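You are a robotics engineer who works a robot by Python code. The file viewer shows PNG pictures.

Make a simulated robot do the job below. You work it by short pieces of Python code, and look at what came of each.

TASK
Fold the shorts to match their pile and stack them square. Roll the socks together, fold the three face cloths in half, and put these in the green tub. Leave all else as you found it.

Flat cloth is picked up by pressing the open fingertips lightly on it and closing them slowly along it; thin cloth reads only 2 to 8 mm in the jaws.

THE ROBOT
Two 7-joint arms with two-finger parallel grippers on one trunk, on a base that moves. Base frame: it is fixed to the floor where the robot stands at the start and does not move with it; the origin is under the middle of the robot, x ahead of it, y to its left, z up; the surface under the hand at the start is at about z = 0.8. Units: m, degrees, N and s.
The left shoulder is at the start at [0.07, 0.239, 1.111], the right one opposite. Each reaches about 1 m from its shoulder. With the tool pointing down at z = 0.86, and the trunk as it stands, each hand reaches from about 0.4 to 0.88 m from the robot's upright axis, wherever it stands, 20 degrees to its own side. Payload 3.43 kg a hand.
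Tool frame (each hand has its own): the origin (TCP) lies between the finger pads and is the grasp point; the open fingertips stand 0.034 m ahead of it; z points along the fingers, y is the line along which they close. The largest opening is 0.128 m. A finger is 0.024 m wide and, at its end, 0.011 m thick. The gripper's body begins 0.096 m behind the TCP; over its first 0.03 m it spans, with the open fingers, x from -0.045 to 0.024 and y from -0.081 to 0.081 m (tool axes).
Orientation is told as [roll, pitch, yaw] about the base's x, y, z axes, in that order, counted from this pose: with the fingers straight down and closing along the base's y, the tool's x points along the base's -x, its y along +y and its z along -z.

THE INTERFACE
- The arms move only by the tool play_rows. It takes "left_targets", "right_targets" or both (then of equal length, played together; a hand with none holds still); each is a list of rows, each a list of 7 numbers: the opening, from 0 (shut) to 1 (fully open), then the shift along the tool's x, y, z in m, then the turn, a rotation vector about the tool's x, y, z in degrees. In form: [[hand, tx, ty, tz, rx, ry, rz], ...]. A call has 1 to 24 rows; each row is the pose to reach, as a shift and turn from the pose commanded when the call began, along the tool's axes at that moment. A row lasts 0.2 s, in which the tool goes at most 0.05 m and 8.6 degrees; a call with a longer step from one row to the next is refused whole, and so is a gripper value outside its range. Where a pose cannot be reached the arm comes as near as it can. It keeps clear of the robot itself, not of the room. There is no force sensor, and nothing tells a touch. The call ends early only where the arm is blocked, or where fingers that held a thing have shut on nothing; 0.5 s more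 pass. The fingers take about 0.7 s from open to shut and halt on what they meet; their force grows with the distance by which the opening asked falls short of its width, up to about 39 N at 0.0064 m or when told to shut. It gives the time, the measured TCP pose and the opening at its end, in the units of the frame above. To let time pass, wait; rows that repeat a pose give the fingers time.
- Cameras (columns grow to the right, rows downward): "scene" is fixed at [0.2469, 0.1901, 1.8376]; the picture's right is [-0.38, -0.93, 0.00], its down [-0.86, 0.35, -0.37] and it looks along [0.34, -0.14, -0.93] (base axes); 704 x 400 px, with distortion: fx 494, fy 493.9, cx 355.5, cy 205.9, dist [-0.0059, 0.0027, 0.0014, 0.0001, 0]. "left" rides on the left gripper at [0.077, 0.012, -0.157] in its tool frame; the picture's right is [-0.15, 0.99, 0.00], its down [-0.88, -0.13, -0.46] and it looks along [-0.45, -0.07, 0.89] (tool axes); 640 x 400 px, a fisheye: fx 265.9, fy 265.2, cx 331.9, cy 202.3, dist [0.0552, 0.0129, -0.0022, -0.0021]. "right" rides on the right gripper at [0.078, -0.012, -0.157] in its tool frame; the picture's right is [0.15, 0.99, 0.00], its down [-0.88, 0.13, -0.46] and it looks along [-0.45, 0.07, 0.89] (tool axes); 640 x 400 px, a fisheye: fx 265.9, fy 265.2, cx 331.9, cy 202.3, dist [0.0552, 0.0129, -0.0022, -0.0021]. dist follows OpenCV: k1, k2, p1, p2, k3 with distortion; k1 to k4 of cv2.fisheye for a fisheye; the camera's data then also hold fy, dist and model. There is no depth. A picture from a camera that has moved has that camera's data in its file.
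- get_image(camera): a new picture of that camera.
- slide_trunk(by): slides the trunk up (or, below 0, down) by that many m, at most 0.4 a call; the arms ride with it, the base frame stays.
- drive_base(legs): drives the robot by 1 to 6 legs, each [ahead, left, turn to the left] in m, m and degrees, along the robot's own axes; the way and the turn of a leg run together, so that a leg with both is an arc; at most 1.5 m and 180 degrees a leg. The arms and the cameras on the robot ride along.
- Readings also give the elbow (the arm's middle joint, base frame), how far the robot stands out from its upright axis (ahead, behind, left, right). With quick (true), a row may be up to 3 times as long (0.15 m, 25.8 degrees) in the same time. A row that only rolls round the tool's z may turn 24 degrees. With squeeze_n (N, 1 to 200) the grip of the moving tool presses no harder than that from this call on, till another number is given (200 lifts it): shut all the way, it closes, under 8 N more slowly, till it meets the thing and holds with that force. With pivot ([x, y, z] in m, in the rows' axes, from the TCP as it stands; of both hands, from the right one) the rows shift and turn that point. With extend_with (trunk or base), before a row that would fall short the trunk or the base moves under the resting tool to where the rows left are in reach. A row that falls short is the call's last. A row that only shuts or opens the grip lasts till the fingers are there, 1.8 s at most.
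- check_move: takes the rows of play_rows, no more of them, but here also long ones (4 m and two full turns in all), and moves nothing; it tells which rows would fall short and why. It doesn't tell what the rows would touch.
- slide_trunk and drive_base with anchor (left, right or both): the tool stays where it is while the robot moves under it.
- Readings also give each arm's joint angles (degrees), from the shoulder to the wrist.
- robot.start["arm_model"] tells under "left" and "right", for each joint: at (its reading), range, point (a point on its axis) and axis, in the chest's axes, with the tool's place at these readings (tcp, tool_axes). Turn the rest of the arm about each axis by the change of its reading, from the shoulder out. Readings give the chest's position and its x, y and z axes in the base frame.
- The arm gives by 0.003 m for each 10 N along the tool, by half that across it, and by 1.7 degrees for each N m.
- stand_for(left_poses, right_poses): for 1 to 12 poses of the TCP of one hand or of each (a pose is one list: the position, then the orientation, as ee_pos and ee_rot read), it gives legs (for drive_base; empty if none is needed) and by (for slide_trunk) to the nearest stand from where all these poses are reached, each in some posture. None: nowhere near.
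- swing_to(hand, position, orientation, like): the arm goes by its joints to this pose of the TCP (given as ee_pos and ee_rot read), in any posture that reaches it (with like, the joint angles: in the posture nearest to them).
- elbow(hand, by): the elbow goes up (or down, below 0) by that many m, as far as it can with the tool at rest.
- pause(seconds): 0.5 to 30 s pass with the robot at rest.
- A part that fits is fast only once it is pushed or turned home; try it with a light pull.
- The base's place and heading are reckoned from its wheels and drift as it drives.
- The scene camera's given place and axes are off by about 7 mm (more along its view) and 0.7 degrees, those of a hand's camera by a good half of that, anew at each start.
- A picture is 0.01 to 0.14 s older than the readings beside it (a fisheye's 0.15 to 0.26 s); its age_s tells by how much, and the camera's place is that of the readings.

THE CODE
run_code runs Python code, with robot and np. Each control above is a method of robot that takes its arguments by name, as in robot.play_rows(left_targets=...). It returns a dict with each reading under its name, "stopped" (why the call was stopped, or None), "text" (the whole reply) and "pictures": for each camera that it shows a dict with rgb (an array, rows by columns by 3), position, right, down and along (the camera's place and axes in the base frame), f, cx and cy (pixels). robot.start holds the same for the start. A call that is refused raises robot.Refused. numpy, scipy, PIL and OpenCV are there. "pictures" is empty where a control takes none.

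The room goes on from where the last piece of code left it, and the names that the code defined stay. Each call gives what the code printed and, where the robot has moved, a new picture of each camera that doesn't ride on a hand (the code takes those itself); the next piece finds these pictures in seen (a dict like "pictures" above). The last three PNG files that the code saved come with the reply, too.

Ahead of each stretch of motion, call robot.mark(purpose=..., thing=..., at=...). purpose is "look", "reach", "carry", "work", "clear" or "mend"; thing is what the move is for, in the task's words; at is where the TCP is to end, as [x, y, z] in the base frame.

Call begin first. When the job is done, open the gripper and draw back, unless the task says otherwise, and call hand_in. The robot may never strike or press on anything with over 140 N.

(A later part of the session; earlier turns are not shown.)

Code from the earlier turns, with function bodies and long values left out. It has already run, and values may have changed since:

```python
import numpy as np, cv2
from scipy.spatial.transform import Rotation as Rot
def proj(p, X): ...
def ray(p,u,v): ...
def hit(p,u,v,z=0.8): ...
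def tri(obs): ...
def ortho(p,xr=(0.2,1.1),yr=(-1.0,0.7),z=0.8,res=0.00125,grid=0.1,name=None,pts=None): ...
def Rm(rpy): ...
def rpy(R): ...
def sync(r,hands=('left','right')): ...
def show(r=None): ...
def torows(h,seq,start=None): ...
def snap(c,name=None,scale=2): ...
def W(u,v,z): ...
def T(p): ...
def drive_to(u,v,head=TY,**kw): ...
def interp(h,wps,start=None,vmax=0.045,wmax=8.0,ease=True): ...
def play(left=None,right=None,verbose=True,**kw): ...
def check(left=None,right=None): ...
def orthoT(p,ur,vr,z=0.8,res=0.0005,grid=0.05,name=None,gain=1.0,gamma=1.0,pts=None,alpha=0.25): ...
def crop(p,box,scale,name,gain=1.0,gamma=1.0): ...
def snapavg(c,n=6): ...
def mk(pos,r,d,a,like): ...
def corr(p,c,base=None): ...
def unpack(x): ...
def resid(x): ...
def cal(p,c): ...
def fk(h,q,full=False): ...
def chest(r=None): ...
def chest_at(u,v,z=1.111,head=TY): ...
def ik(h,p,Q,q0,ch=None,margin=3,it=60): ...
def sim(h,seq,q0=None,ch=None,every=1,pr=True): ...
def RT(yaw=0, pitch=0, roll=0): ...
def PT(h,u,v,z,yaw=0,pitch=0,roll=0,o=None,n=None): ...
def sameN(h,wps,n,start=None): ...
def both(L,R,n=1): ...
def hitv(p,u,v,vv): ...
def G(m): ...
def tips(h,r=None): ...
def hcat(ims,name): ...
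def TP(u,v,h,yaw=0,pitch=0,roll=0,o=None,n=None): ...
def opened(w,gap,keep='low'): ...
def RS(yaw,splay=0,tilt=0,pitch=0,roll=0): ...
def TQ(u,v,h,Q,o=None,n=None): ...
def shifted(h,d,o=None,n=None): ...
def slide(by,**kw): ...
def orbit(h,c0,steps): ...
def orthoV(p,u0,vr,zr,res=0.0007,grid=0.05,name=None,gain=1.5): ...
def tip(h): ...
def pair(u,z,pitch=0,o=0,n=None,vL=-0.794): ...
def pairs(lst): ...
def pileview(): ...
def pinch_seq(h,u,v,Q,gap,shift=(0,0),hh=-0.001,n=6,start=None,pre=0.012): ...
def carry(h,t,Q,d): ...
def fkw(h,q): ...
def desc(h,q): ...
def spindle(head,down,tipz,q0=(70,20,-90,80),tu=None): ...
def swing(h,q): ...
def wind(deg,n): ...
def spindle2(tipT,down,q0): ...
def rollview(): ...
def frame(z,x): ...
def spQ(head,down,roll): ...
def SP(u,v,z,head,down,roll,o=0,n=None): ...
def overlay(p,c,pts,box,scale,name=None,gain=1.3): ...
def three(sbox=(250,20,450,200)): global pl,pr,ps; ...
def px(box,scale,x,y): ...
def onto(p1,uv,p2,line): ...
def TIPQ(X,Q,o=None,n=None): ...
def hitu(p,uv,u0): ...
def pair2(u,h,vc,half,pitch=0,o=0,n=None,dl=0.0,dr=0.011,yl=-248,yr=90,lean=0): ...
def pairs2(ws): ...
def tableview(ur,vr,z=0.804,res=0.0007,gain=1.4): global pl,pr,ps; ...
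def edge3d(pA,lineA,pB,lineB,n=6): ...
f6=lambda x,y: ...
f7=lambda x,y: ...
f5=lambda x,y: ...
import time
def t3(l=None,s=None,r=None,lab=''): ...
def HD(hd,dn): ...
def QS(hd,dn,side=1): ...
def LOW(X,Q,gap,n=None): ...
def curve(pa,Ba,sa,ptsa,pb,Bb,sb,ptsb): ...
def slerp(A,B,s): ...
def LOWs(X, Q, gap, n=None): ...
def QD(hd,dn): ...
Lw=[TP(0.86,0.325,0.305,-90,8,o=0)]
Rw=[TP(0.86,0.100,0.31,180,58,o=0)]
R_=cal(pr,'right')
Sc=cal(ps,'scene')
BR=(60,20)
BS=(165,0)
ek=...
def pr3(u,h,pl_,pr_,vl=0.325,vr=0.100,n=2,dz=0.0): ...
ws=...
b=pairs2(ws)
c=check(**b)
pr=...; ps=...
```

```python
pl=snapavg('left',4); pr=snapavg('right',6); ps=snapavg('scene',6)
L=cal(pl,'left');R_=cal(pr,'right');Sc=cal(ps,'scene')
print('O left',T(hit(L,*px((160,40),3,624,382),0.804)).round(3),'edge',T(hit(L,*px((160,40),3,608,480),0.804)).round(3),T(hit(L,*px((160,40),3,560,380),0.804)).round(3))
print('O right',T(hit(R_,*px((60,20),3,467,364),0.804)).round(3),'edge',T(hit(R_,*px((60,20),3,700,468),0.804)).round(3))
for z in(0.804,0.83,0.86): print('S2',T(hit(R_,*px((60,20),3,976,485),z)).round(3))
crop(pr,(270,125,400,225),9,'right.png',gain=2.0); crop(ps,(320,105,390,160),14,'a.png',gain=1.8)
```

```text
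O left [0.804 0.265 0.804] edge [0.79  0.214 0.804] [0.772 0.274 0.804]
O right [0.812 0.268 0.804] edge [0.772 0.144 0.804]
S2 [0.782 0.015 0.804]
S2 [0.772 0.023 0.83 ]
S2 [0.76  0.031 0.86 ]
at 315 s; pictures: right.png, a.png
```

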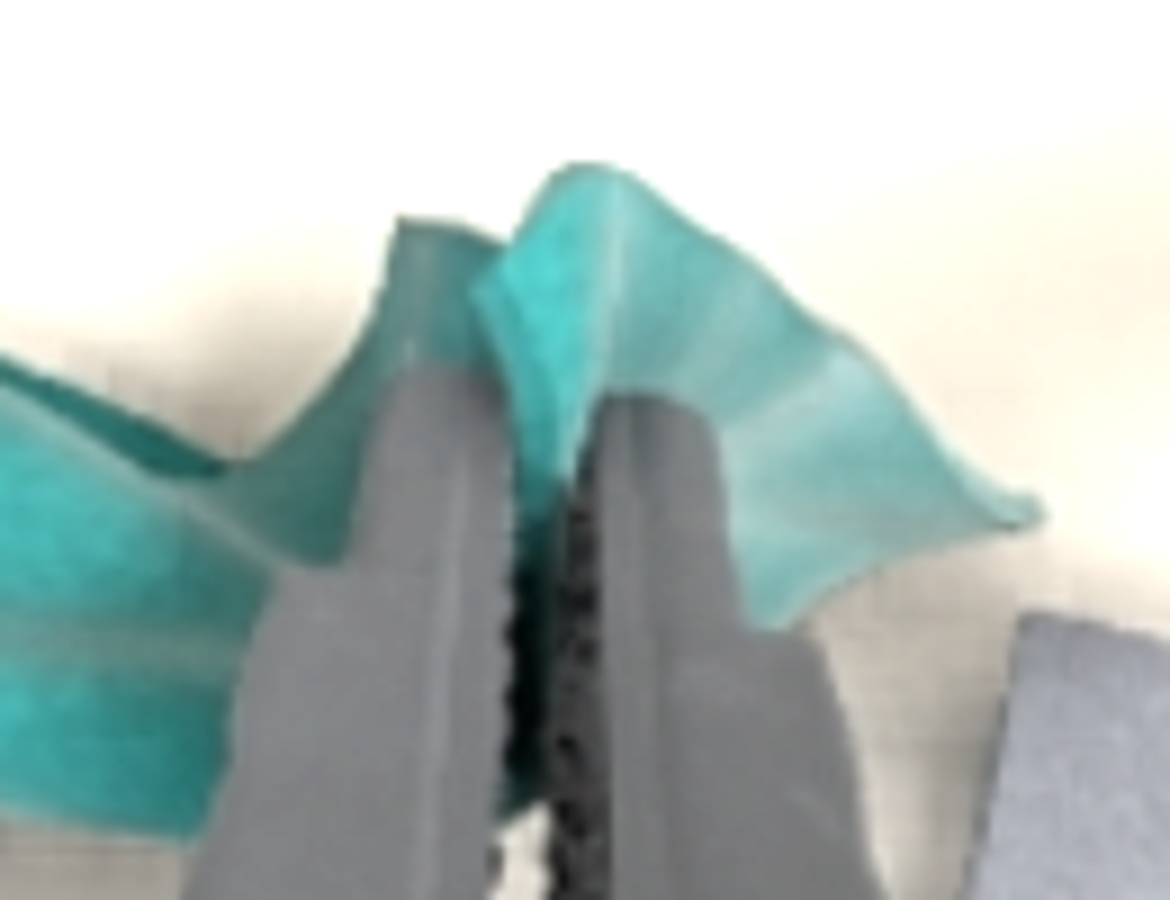

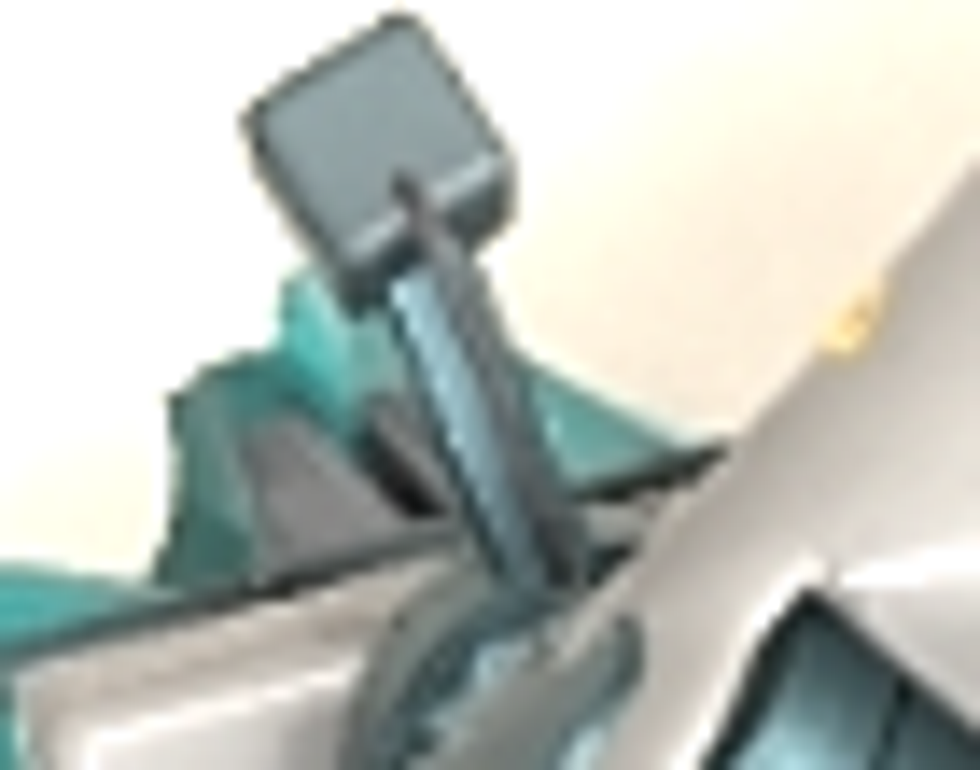

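```python
Lw=[TP(0.685,0.335,0.195,-90,15,o=0,n=6),TP(0.645,0.340,0.185,-90,12,o=0,n=6),TP(0.60,0.340,0.135,-90,8,o=0,n=4)]
Rw=[TP(0.69,0.108,0.145,135,38,o=0,n=6),TP(0.655,0.108,0.125,92,33,o=0,n=6),TP(0.61,0.108,0.075,90,25,o=0,n=4)]
sl=interp('left',Lw); sr=interp('right',Rw); print(len(sl),len(sr))
sim('right',sr,every=5); sim('left',sl,every=8)
c=check(left=sl,right=sr)
if 'every row' in c['text'] and len(sl)==len(sr):
    robot.mark(purpose='work',thing='teal face cloth',at=[float(x) for x in Rw[-1][0]])
    r=play(left=sl,right=sr); time.sleep(0.5)
    pl=snapavg('left',3); pr=snapavg('right',3); ps=snapavg('scene',3)
    crop(pr,(160,60,500,320),3,'right.png',gain=1.6); crop(ps,(195,90,395,250),5,'a.png',gain=1.6); crop(pl,(160,40,500,300),3,'left.png',gain=1.5)
```

```text
16 16
right 0 [0.688 0.101 0.981] [  99.    5. -114.  127.   48.  -91.  -44.] err 0.0 0.0 elb [ 0.66 -0.18  1.3 ]
right 5 [0.669 0.108 0.974] [  99.    4. -114.  127.   52.  -89.   -5.] err 0.0 0.0 elb [ 0.66 -0.17  1.3 ]
right 10 [0.642 0.108 0.959] [  98.    3. -114.  129.   54.  -89.   33.] err 0.0 0.0 elb [ 0.67 -0.16  1.29]
right 15 [0.596 0.108 0.908] [  90.    3. -113.  129.   55.  -88.   42.] err 0.0 0.0 elb [ 0.67 -0.16  1.23]
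left 0 [0.7   0.327 0.996] [ 89.  55. -94. 130.  70. -83. -13.] err 0.0 0.0 elb [0.51 0.64 1.24]
left 8 [0.657 0.338 1.025] [ 98.  58. -99. 135.  79. -83. -12.] err 0.0 0.0 elb [0.49 0.66 1.28]
left 15 [0.595 0.34  0.971] [ 90.  60. -99. 141.  75. -83.  -7.] err 0.0025 0.4 elb [0.48 0.67 1.24]
every row is in reach
t 318.9 stopped: None base [0.1714, 0.06, -5.1] chest z 1.247
  left [0.6241, 0.2849, 0.9703] [8.0, -0.2, -95.3] open 0.0029 q [83.8, 60.5, -91.4, 142.0, 74.6, -87.0, -7.8] elb [0.538, 0.621, 1.221]
  right [0.6045, 0.0544, 0.9077] [-25.1, 0.1, 84.5] open 0.0047 q [80.0, 6.2, -104.5, 129.3, 51.7, -99.2, 34.5] elb [0.639, -0.242, 1.165]
at 319 s; pictures: scene, right.png, a.png, left.png
```

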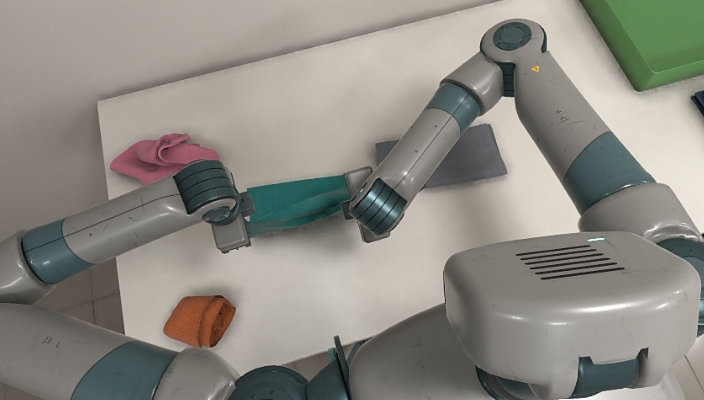

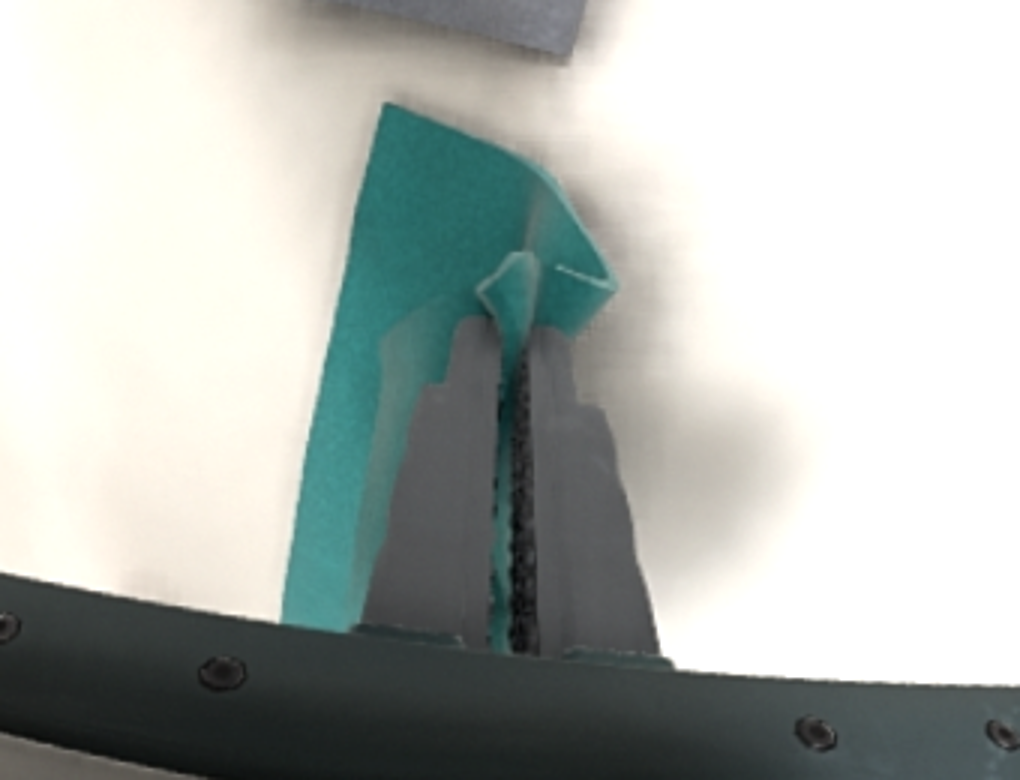

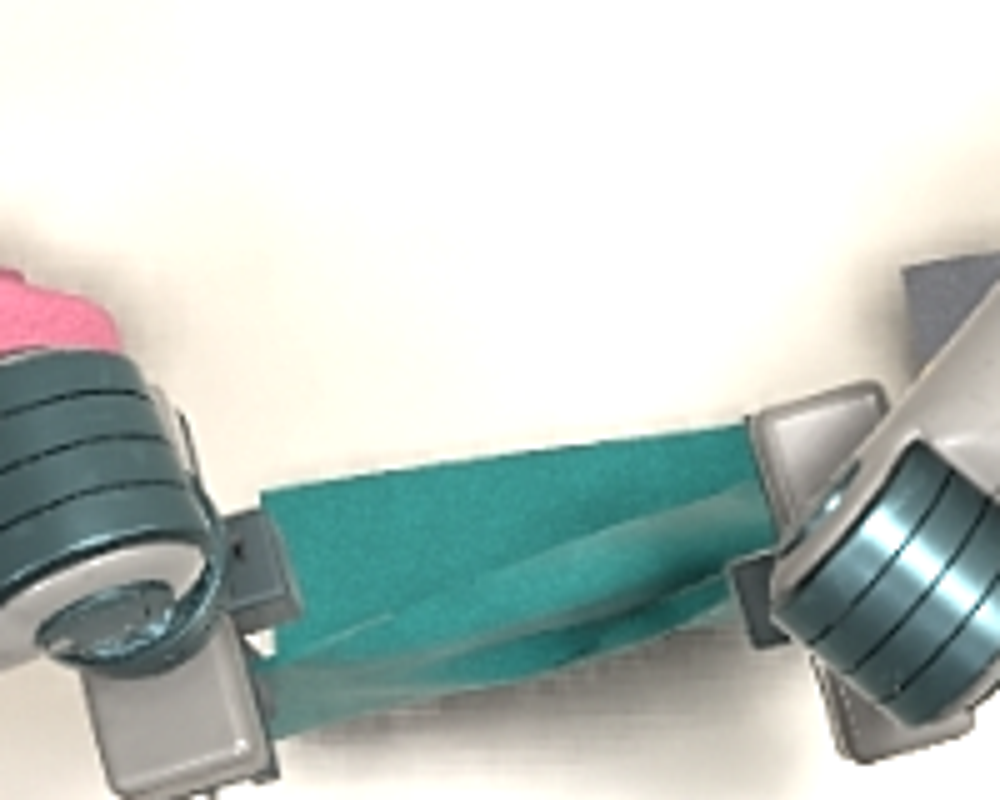

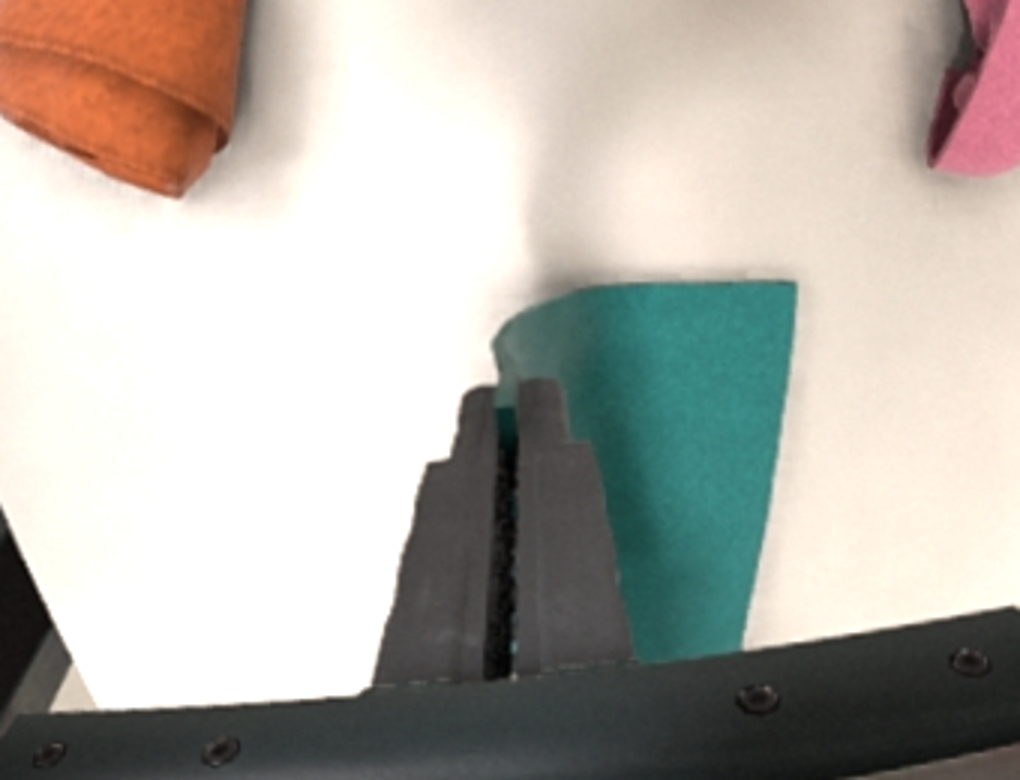

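```python
pl=snapavg('left',4); pr=snapavg('right',6); ps=snapavg('scene',6)
L=cal(pl,'left');R_=cal(pr,'right');Sc=cal(ps,'scene')
print('O: left',T(hit(L,*px((160,40),3,796,282),0.804)).round(4),'scene',T(hit(Sc,*px((195,90),5,261,492),0.804)).round(4))
print('left side',T(hit(L,*px((160,40),3,600,285),0.804)).round(4),'free edge',T(hit(L,*px((160,40),3,745,648),0.804)).round(4),T(hit(Sc,*px((195,90),5,745,423),0.804)).round(4),T(hit(R_,*px((160,60),3,282,622),0.804)).round(4))
print('S2',T(hit(R_,*px((160,60),3,386,102),0.804)).round(4),'right side',T(hit(R_,*px((160,60),3,500,147),0.804)).round(4))
print([T(tip(h)).round(4) for h in('left','right')])
crop(pr,(265,85,385,215),8,'right.png',gain=2.6,gamma=0.9); crop(ps,(240,160,360,245),9,'a.png',gain=2.0)
```

```text
O: left [0.7396 0.3254 0.804 ] scene [0.7437 0.3265 0.804 ]
left side [0.6493 0.3378 0.804 ] free edge [0.7099 0.1234 0.804 ] [0.7114 0.1069 0.804 ] [0.7495 0.3202 0.804 ]
S2 [0.7064 0.0567 0.804 ] right side [0.6589 0.0655 0.804 ]
[array([0.6  , 0.34 , 0.937]), array([0.61 , 0.108, 0.877])]
at 319 s; pictures: right.png, a.png
```

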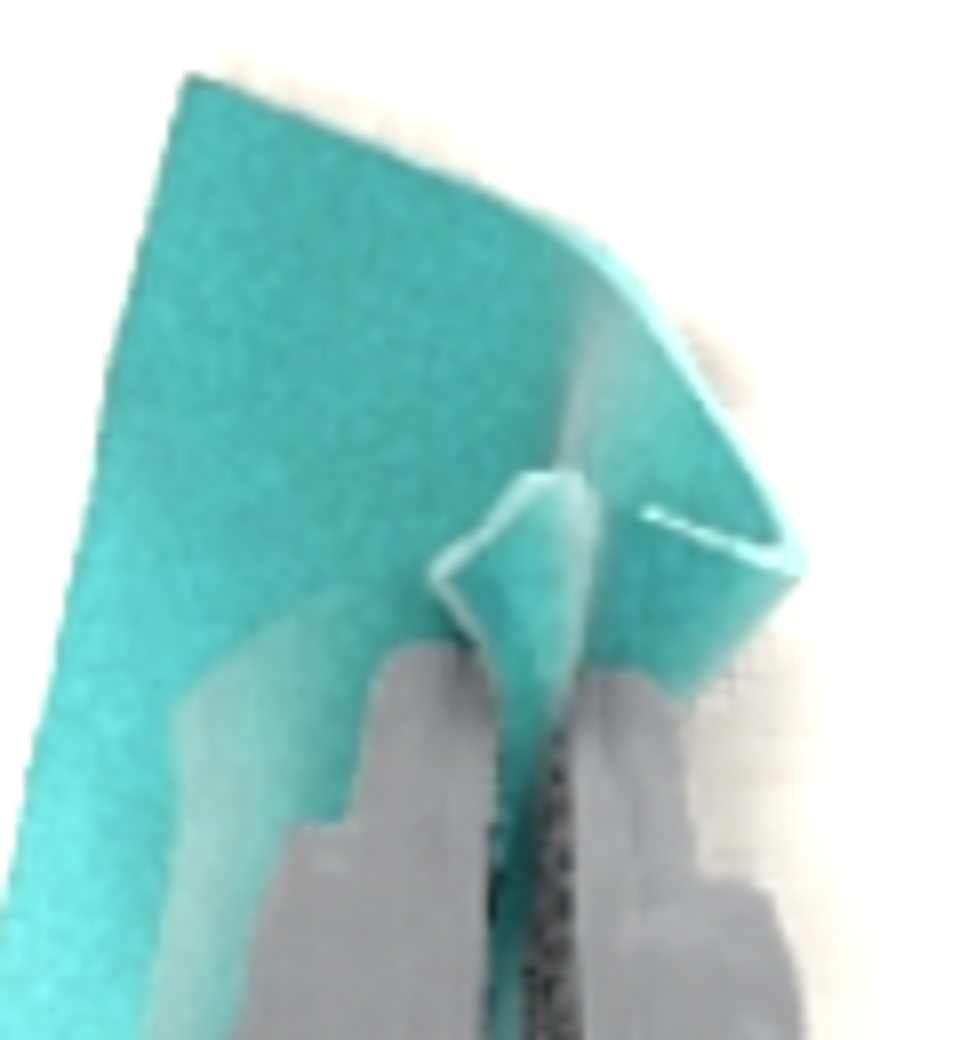

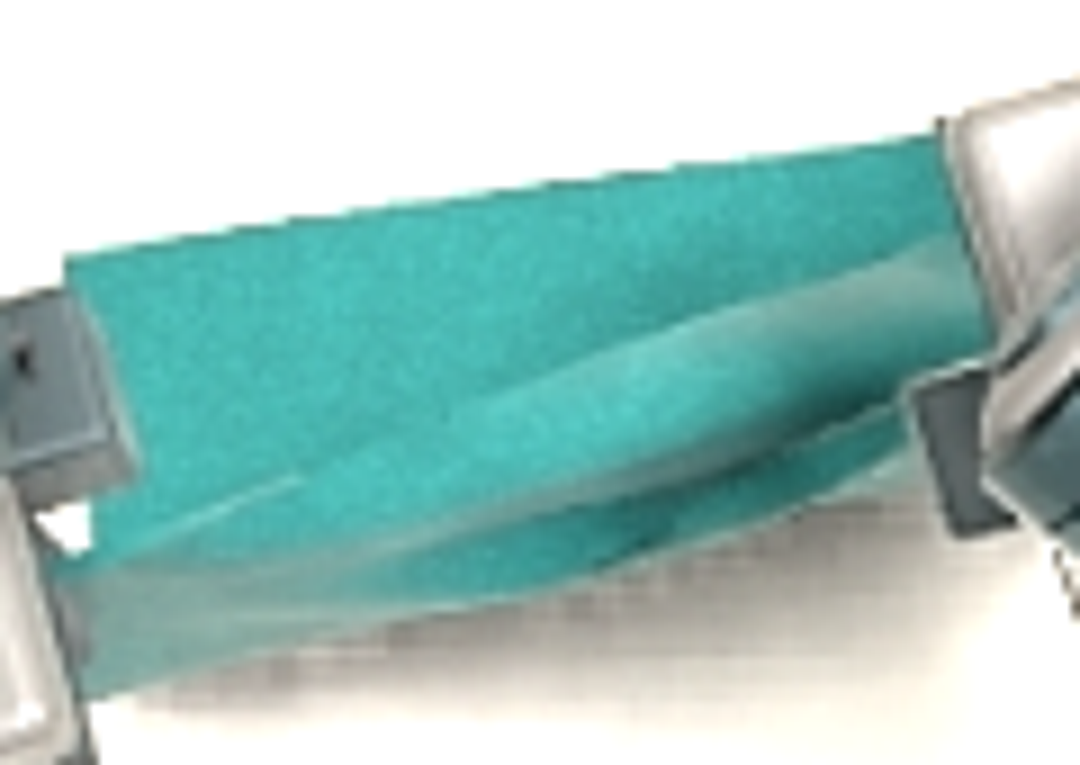

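```python
BS=(240,160); BR=(265,85)
ek=curve(Sc,BS,9,[(950,233),(880,256),(800,285),(720,312)],R_,BR,8,[(175,715),(172,800),(166,880),(150,1000),(135,1100),(120,1200)])
for nm,q in(('top corner',(175,715)),('kink',(800,565)),('loop top',(550,470)),('inner',(640,512))):
    w=ray(R_,*px(BR,8,*q)); print(nm,[T(R_['position']+w*(z-R_['position'][2])/w[2]).round(3).tolist() for z in(0.90,0.88,0.86,0.84,0.82)])
```

```text
(950, 233) [0.6471 0.1195 0.8848] 0.0
(880, 256) [0.6426 0.1373 0.8931] 0.0
(800, 285) [0.6386 0.1571 0.9009] 0.001
(720, 312) [0.6499 0.1748 0.8792] 0.0035
top corner [[0.638, 0.104, 0.9], [0.651, 0.113, 0.88], [0.663, 0.123, 0.86], [0.676, 0.132, 0.84], [0.689, 0.141, 0.82]]
kink [[0.584, 0.076, 0.9], [0.589, 0.081, 0.88], [0.595, 0.087, 0.86], [0.6, 0.093, 0.84], [0.606, 0.098, 0.82]]
loop top [[0.605, 0.073, 0.9], [0.614, 0.079, 0.88], [0.622, 0.084, 0.86], [0.63, 0.09, 0.84], [0.639, 0.095, 0.82]]
inner [[0.597, 0.075, 0.9], [0.604, 0.081, 0.88], [0.612, 0.086, 0.86], [0.619, 0.092, 0.84], [0.626, 0.097, 0.82]]
at 319 s; pictures: none, as the robot has not moved
```

```python
def Rc(rot,yaw,pitch,roll=0): return Rot.from_euler('z',rot,degrees=True).as_matrix()@RT(yaw,pitch,roll)
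Lw=[TQ(0.625,0.332,0.120,Rc(-3,-90,-5),0,2),TQ(0.668,0.322,0.082,Rc(-6,-90,-19),0,3),TQ(0.697,0.316,0.042,Rc(-7.8,-90,-32),0,3),TQ(0.707,0.3147,0.016,Rc(-7.8,-90,-40),0,3)]
Rw=[TQ(0.618,0.105,0.070,Rc(-4,90,26),0,2),TQ(0.636,0.100,0.058,Rc(-10,90,28),0,3),TQ(0.649,0.097,0.040,Rc(-14,90,26),0,3),TQ(0.647,0.096,0.018,Rc(-14,90,12),0,3)]
sl=interp('left',Lw); sr=interp('right',Rw); print(len(sl),len(sr))
c=check(left=sl,right=sr)
if 'every row' in c['text'] and len(sl)==len(sr):
    robot.mark(purpose='work',thing='teal face cloth',at=[float(x) for x in Lw[-1][0]])
    r=play(left=sl,right=sr)
    pl=snapavg('left',3); pr=snapavg('right',3); ps=snapavg('scene',3)
    crop(pr,(210,60,450,260),4,'right.png',gain=1.9); crop(ps,(215,140,395,255),6,'a.png',gain=1.7); crop(pl,(210,80,450,280),4,'left.png',gain=1.7)
```

```text
11 11
every row is in reach
t 321.8 stopped: None base [0.1714, 0.06, -5.1] chest z 1.2466
  left [0.7538, 0.2446, 0.8435] [-39.8, -0.1, -102.8] open 0.0029 q [74.9, 28.0, -98.0, 68.4, 105.0, -104.2, -55.8] elb [0.66, 0.425, 1.14]
  right [0.6473, 0.0398, 0.8536] [-12.0, -0.2, 70.4] open 0.0047 q [74.9, 11.4, -100.5, 114.7, 60.1, -90.2, 30.3] elb [0.625, -0.279, 1.131]
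at 322 s; pictures: scene, right.png, a.png, left.png
```

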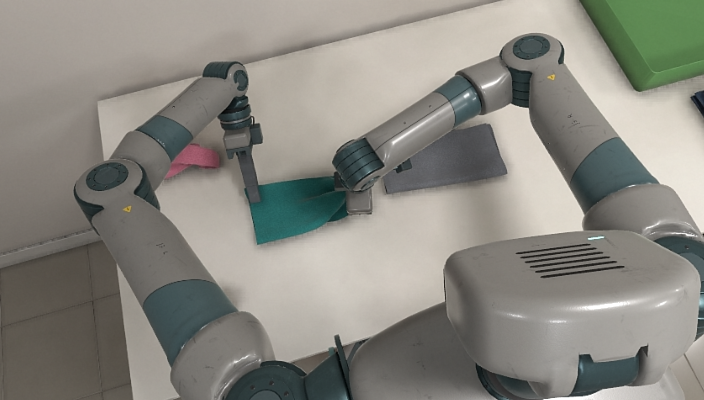

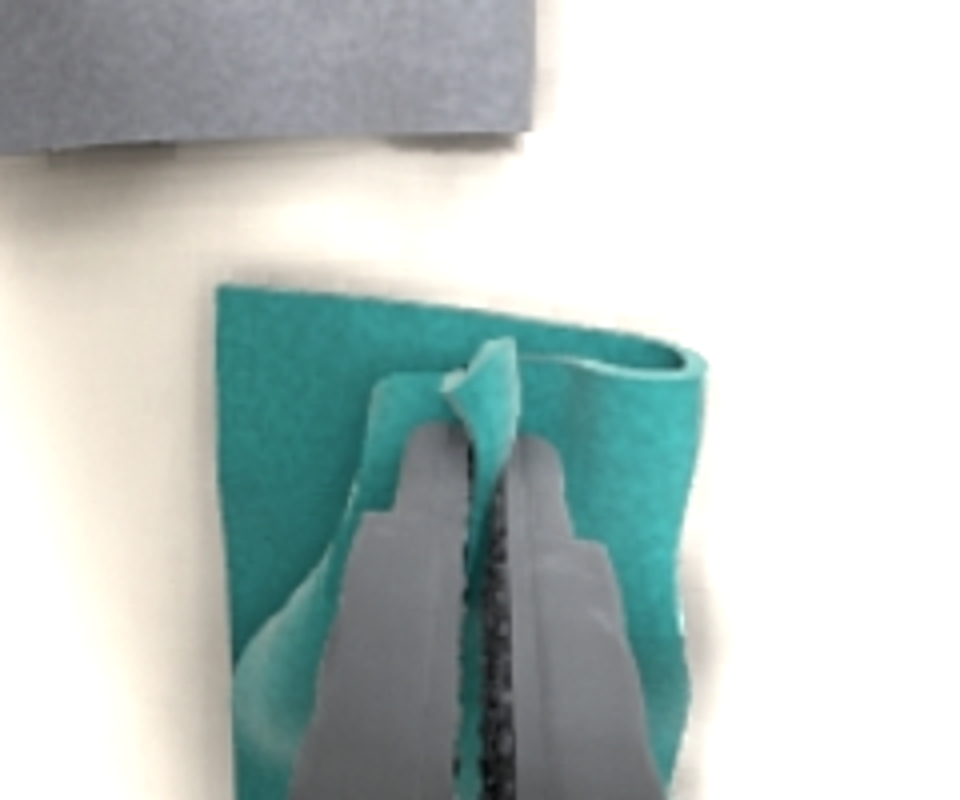

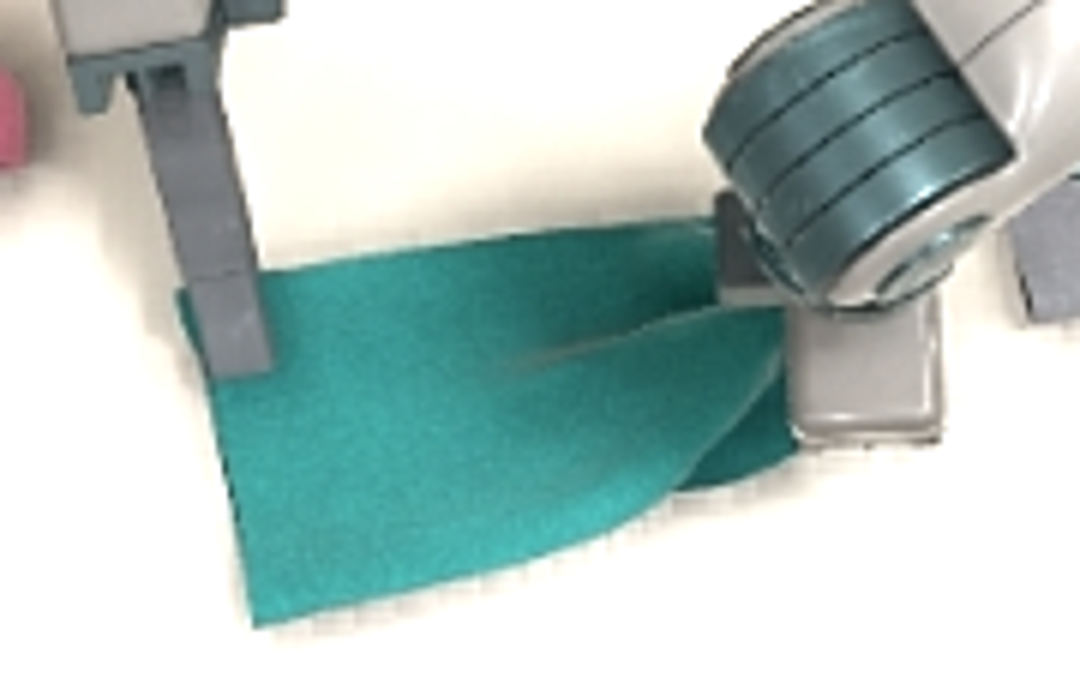

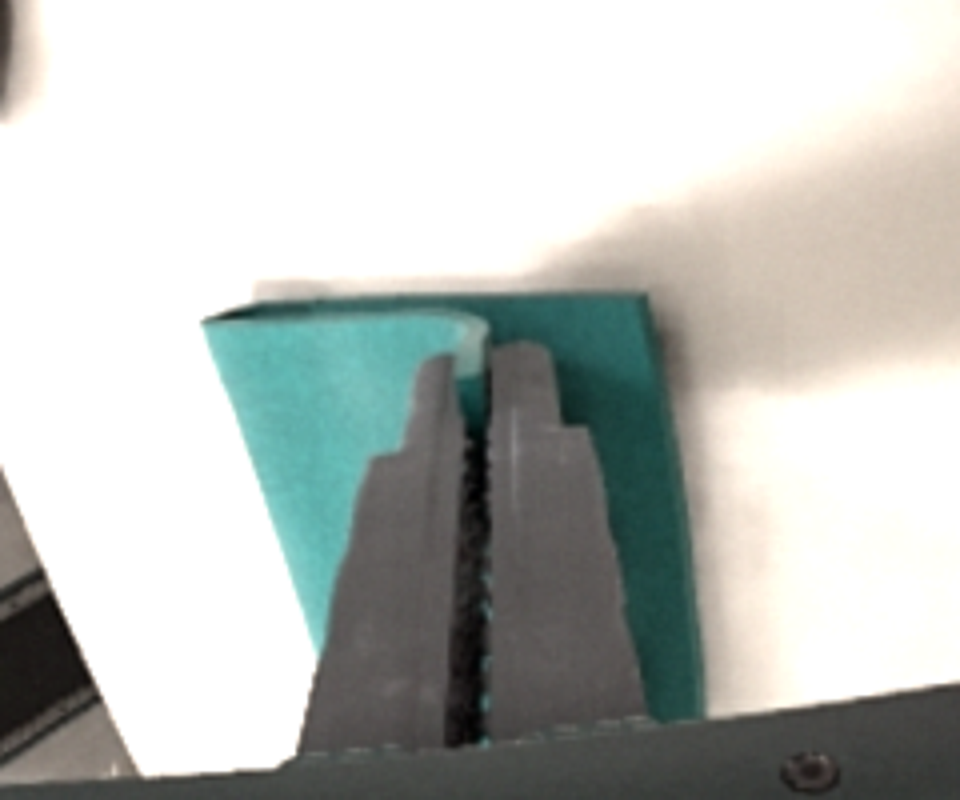

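```python
pl=snapavg('left',4); pr=snapavg('right',8); ps=snapavg('scene',6)
L=cal(pl,'left');R_=cal(pr,'right');Sc=cal(ps,'scene')
crop(pr,(255,120,395,270),7,'right.png',gain=2.6,gamma=0.9)
for nm,q,z in(('S2',(218,286),0.804),('top corner',(378,380),0.81),('edge',(325,560),0.812),('edge2',(238,660),0.812),('fold',(705,365),0.812)): print(nm,T(hit(R_,*px((210,60),4,*q),z)).round(4))
print('O',T(hit(L,*px((210,80),4,648,294),0.804)).round(4),'fold L',T(hit(L,*px((210,80),4,203,322),0.812)).round(4),T(hit(Sc,*px((215,140),6,254,628),0.812)).round(4))
orthoT(Sc,(0.55,0.80),(0.0,0.38),z=0.808,res=0.0004,gain=1.7,name='a.png')
```

```text
S2 [0.7054 0.0563 0.804 ]
top corner [0.6708 0.0774 0.81  ]
edge [0.6877 0.1158 0.812 ]
edge2 [0.7142 0.1413 0.812 ]
fold [0.6066 0.0766 0.812 ]
O [0.7354 0.329  0.804 ] fold L [0.5963 0.3319 0.812 ] [0.6031 0.3328 0.812 ]
at 322 s; pictures: right.png, a.png
```

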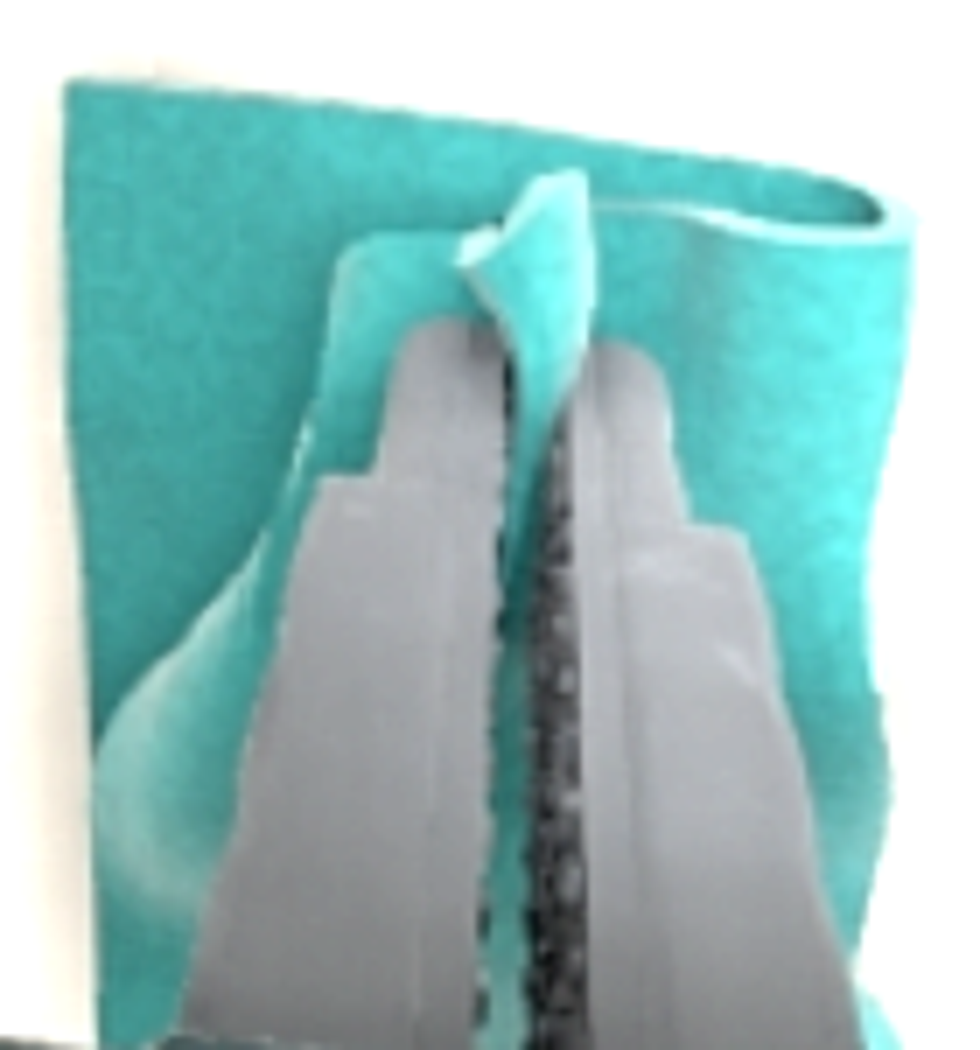

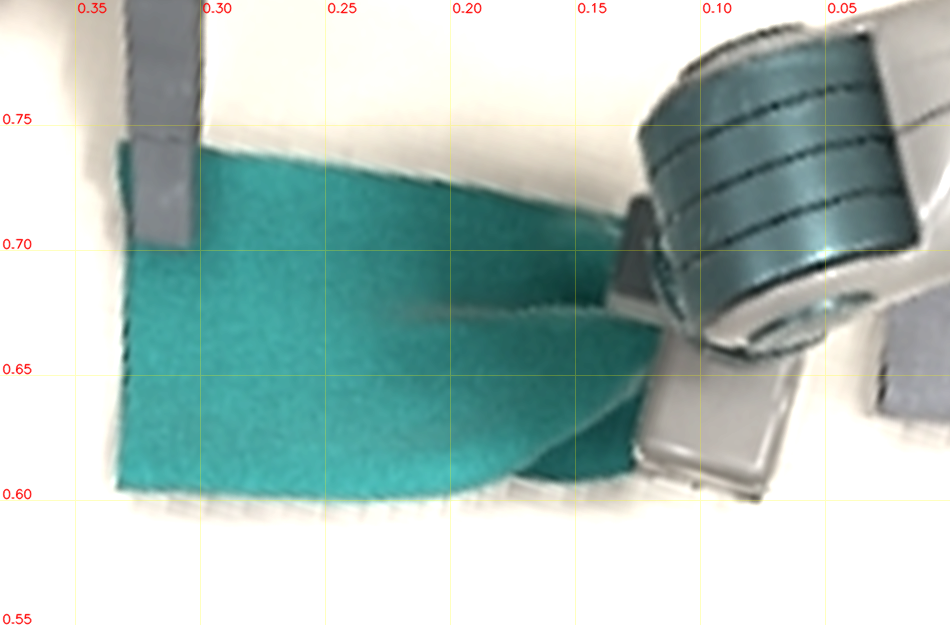

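```python
robot.mark(purpose='work',thing='teal face cloth',at=[float(x) for x in TQ(0.652,0.092,0.058,Rc(-14,90,28))[0]])
s=interp('right',[TQ(0.652,0.092,0.058,Rc(-14,90,28),0,4)])
r=play(right=s)
pr=snapavg('right',4); ps=snapavg('scene',3)
crop(pr,(235,100,395,270),6,'right.png',gain=2.4,gamma=0.9); crop(ps,(215,140,395,255),6,'a.png',gain=1.7)
```

```text
t 323.1 stopped: None base [0.1714, 0.06, -5.1] chest z 1.2466
  left [0.7544, 0.2446, 0.8434] [-39.8, -0.2, -102.8] open 0.0029 q [74.9, 28.0, -97.9, 68.3, 105.0, -104.2, -55.8] elb [0.66, 0.425, 1.14]
  right [0.644, 0.0387, 0.8898] [-27.8, 0.2, 70.6] open 0.0047 q [78.2, 6.4, -104.6, 122.1, 50.8, -102.0, 41.3] elb [0.636, -0.243, 1.151]
at 323 s; pictures: scene, right.png, a.png
```

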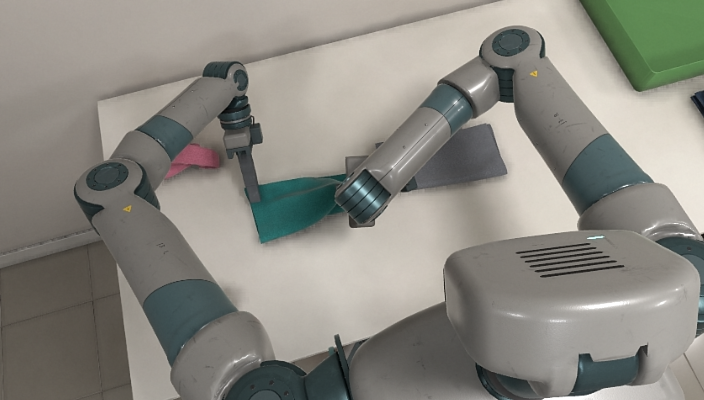

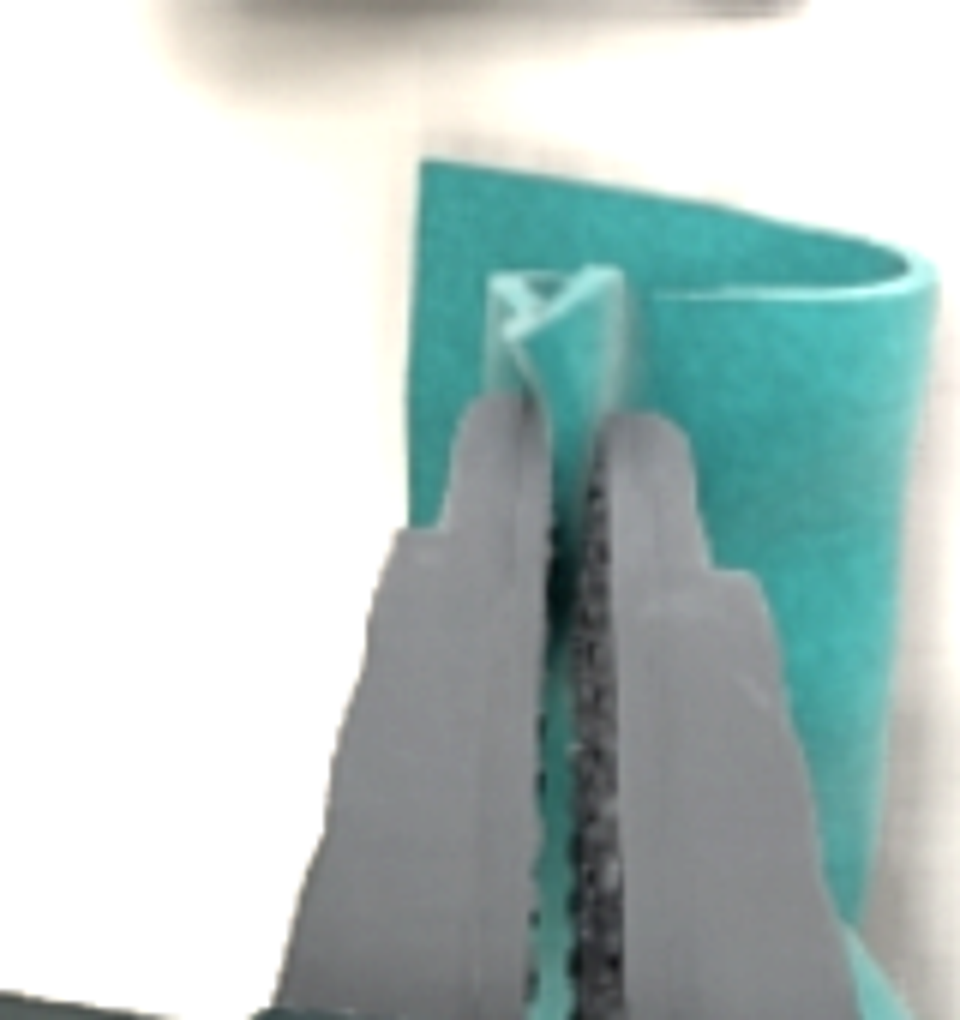

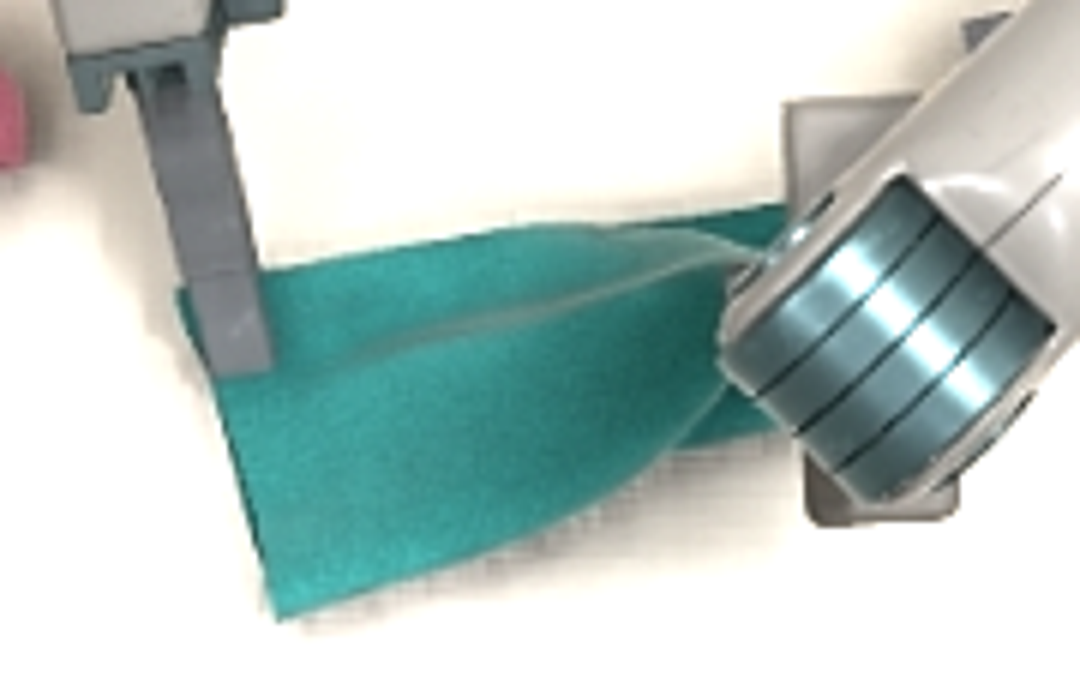

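```python
Qr=Rc(-14,90,28)
robot.mark(purpose='clear',thing='teal face cloth',at=[float(x) for x in TQ(0.665,0.075,0.12,Rc(-10,90,10))[0]])
s=interp('right',[TQ(0.656,0.092,0.064,Qr,G(0.045),2),TQ(0.665,0.075,0.12,Rc(-10,90,10),G(0.05),4)])
r=play(right=s); time.sleep(0.6)
pl=snapavg('left',3); pr=snapavg('right',5); ps=snapavg('scene',3)
crop(pr,(235,70,435,270),5,'right.png',gain=2.2,gamma=0.9); crop(ps,(215,140,395,255),6,'a.png',gain=1.7); crop(pl,(210,80,450,280),4,'left.png',gain=1.7)
```

```text
t 326.0 stopped: None base [0.1714, 0.06, -5.1] chest z 1.2469
  left [0.7544, 0.2443, 0.8434] [-39.8, -0.1, -102.8] open 0.0029 q [74.9, 28.0, -97.9, 68.4, 105.0, -104.2, -55.8] elb [0.66, 0.425, 1.141]
  right [0.6649, 0.0157, 0.9546] [-9.9, -0.1, 74.6] open 0.0508 q [83.7, 15.8, -92.7, 118.2, 73.1, -92.7, 22.4] elb [0.63, -0.312, 1.2]
at 326 s; pictures: scene, right.png, a.png, left.png
```

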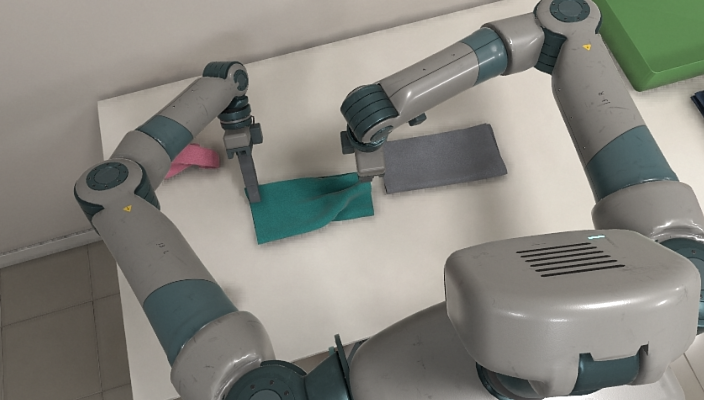

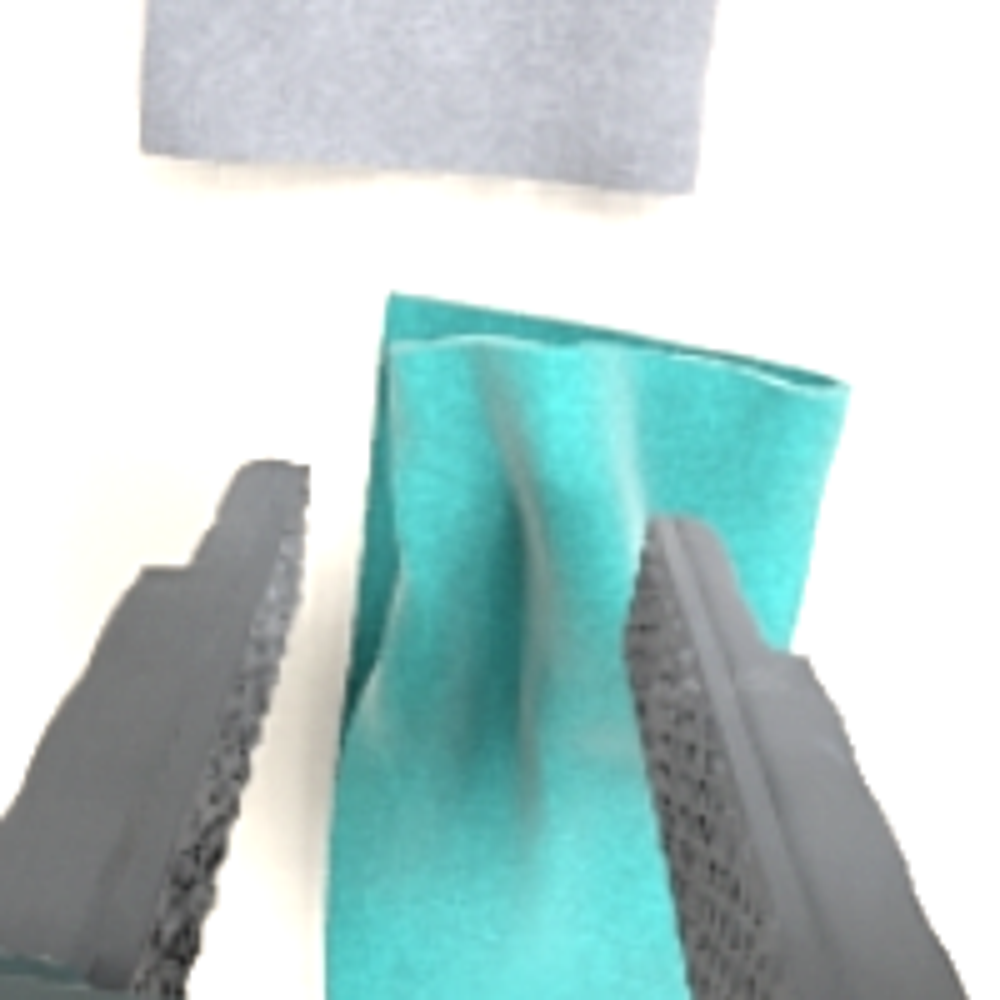

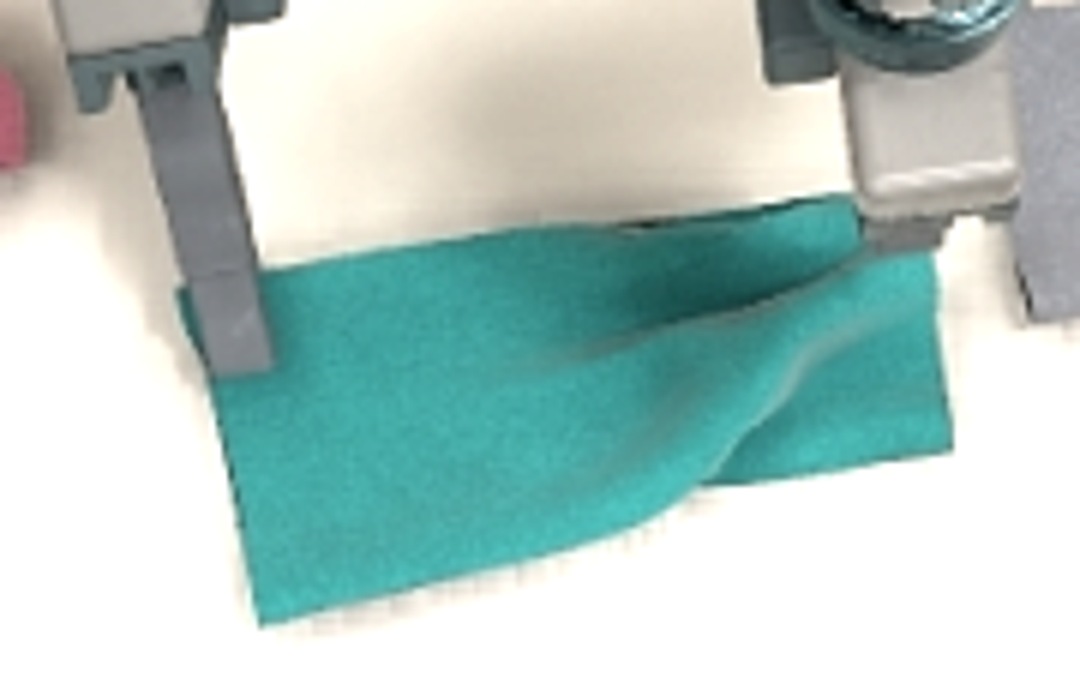

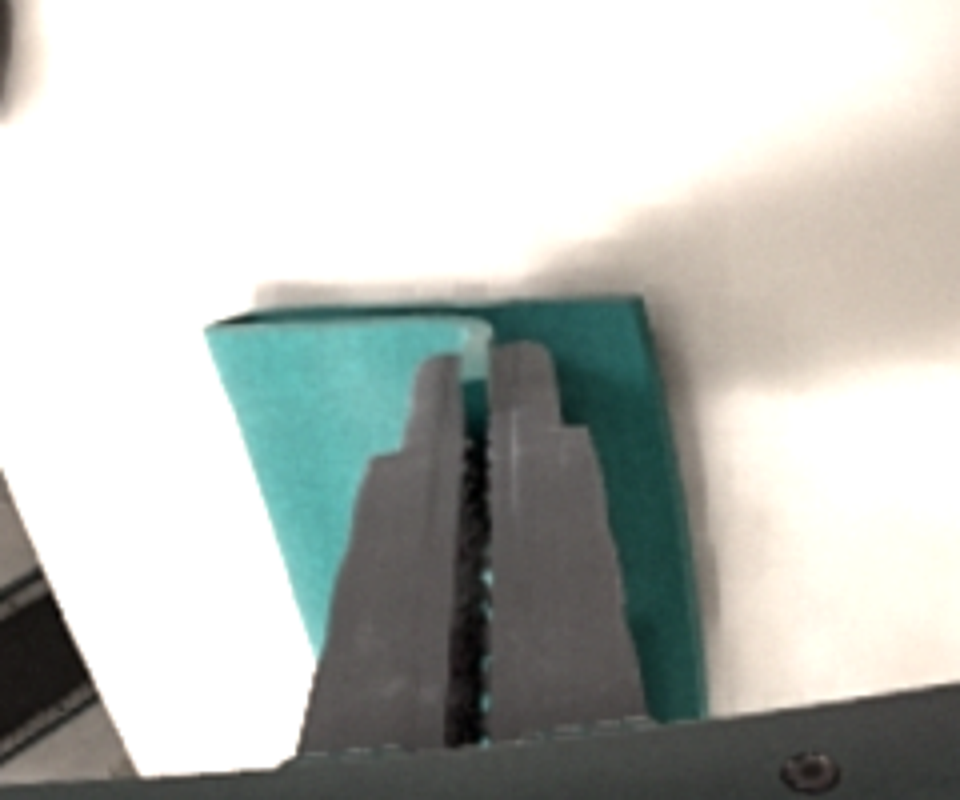

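```python
pr=snapavg('right',12); ps=snapavg('scene',8)
L=cal(pl,'left');R_=cal(pr,'right');Sc=cal(ps,'scene')
crop(pr,(295,115,415,235),10,'right.png',gain=2.6,gamma=1.2)
for nm,q,z in(('S2',(391,293),0.804),('top corner',(392,347),0.814),('edge',(405,560),0.814),('edge2',(345,745),0.812),('fold',(848,385),0.808)): print(nm,T(hit(R_,*px((235,70),5,*q),z)).round(4))
a=orthoT(Sc,(0.57,0.78),(0.02,0.36),z=0.808,res=0.0004,gain=2.0); b=orthoT(R_,(0.57,0.78),(0.02,0.24),z=0.808,res=0.0004,gain=2.0); hcat([a,b],'a.png')
```

```text
S2 [0.7089 0.0542 0.804 ]
top corner [0.7068 0.0651 0.814 ]
edge [0.7064 0.1178 0.814 ]
edge2 [0.7262 0.1718 0.812 ]
fold [0.6028 0.0729 0.808 ]
at 326 s; pictures: right.png, a.png
```

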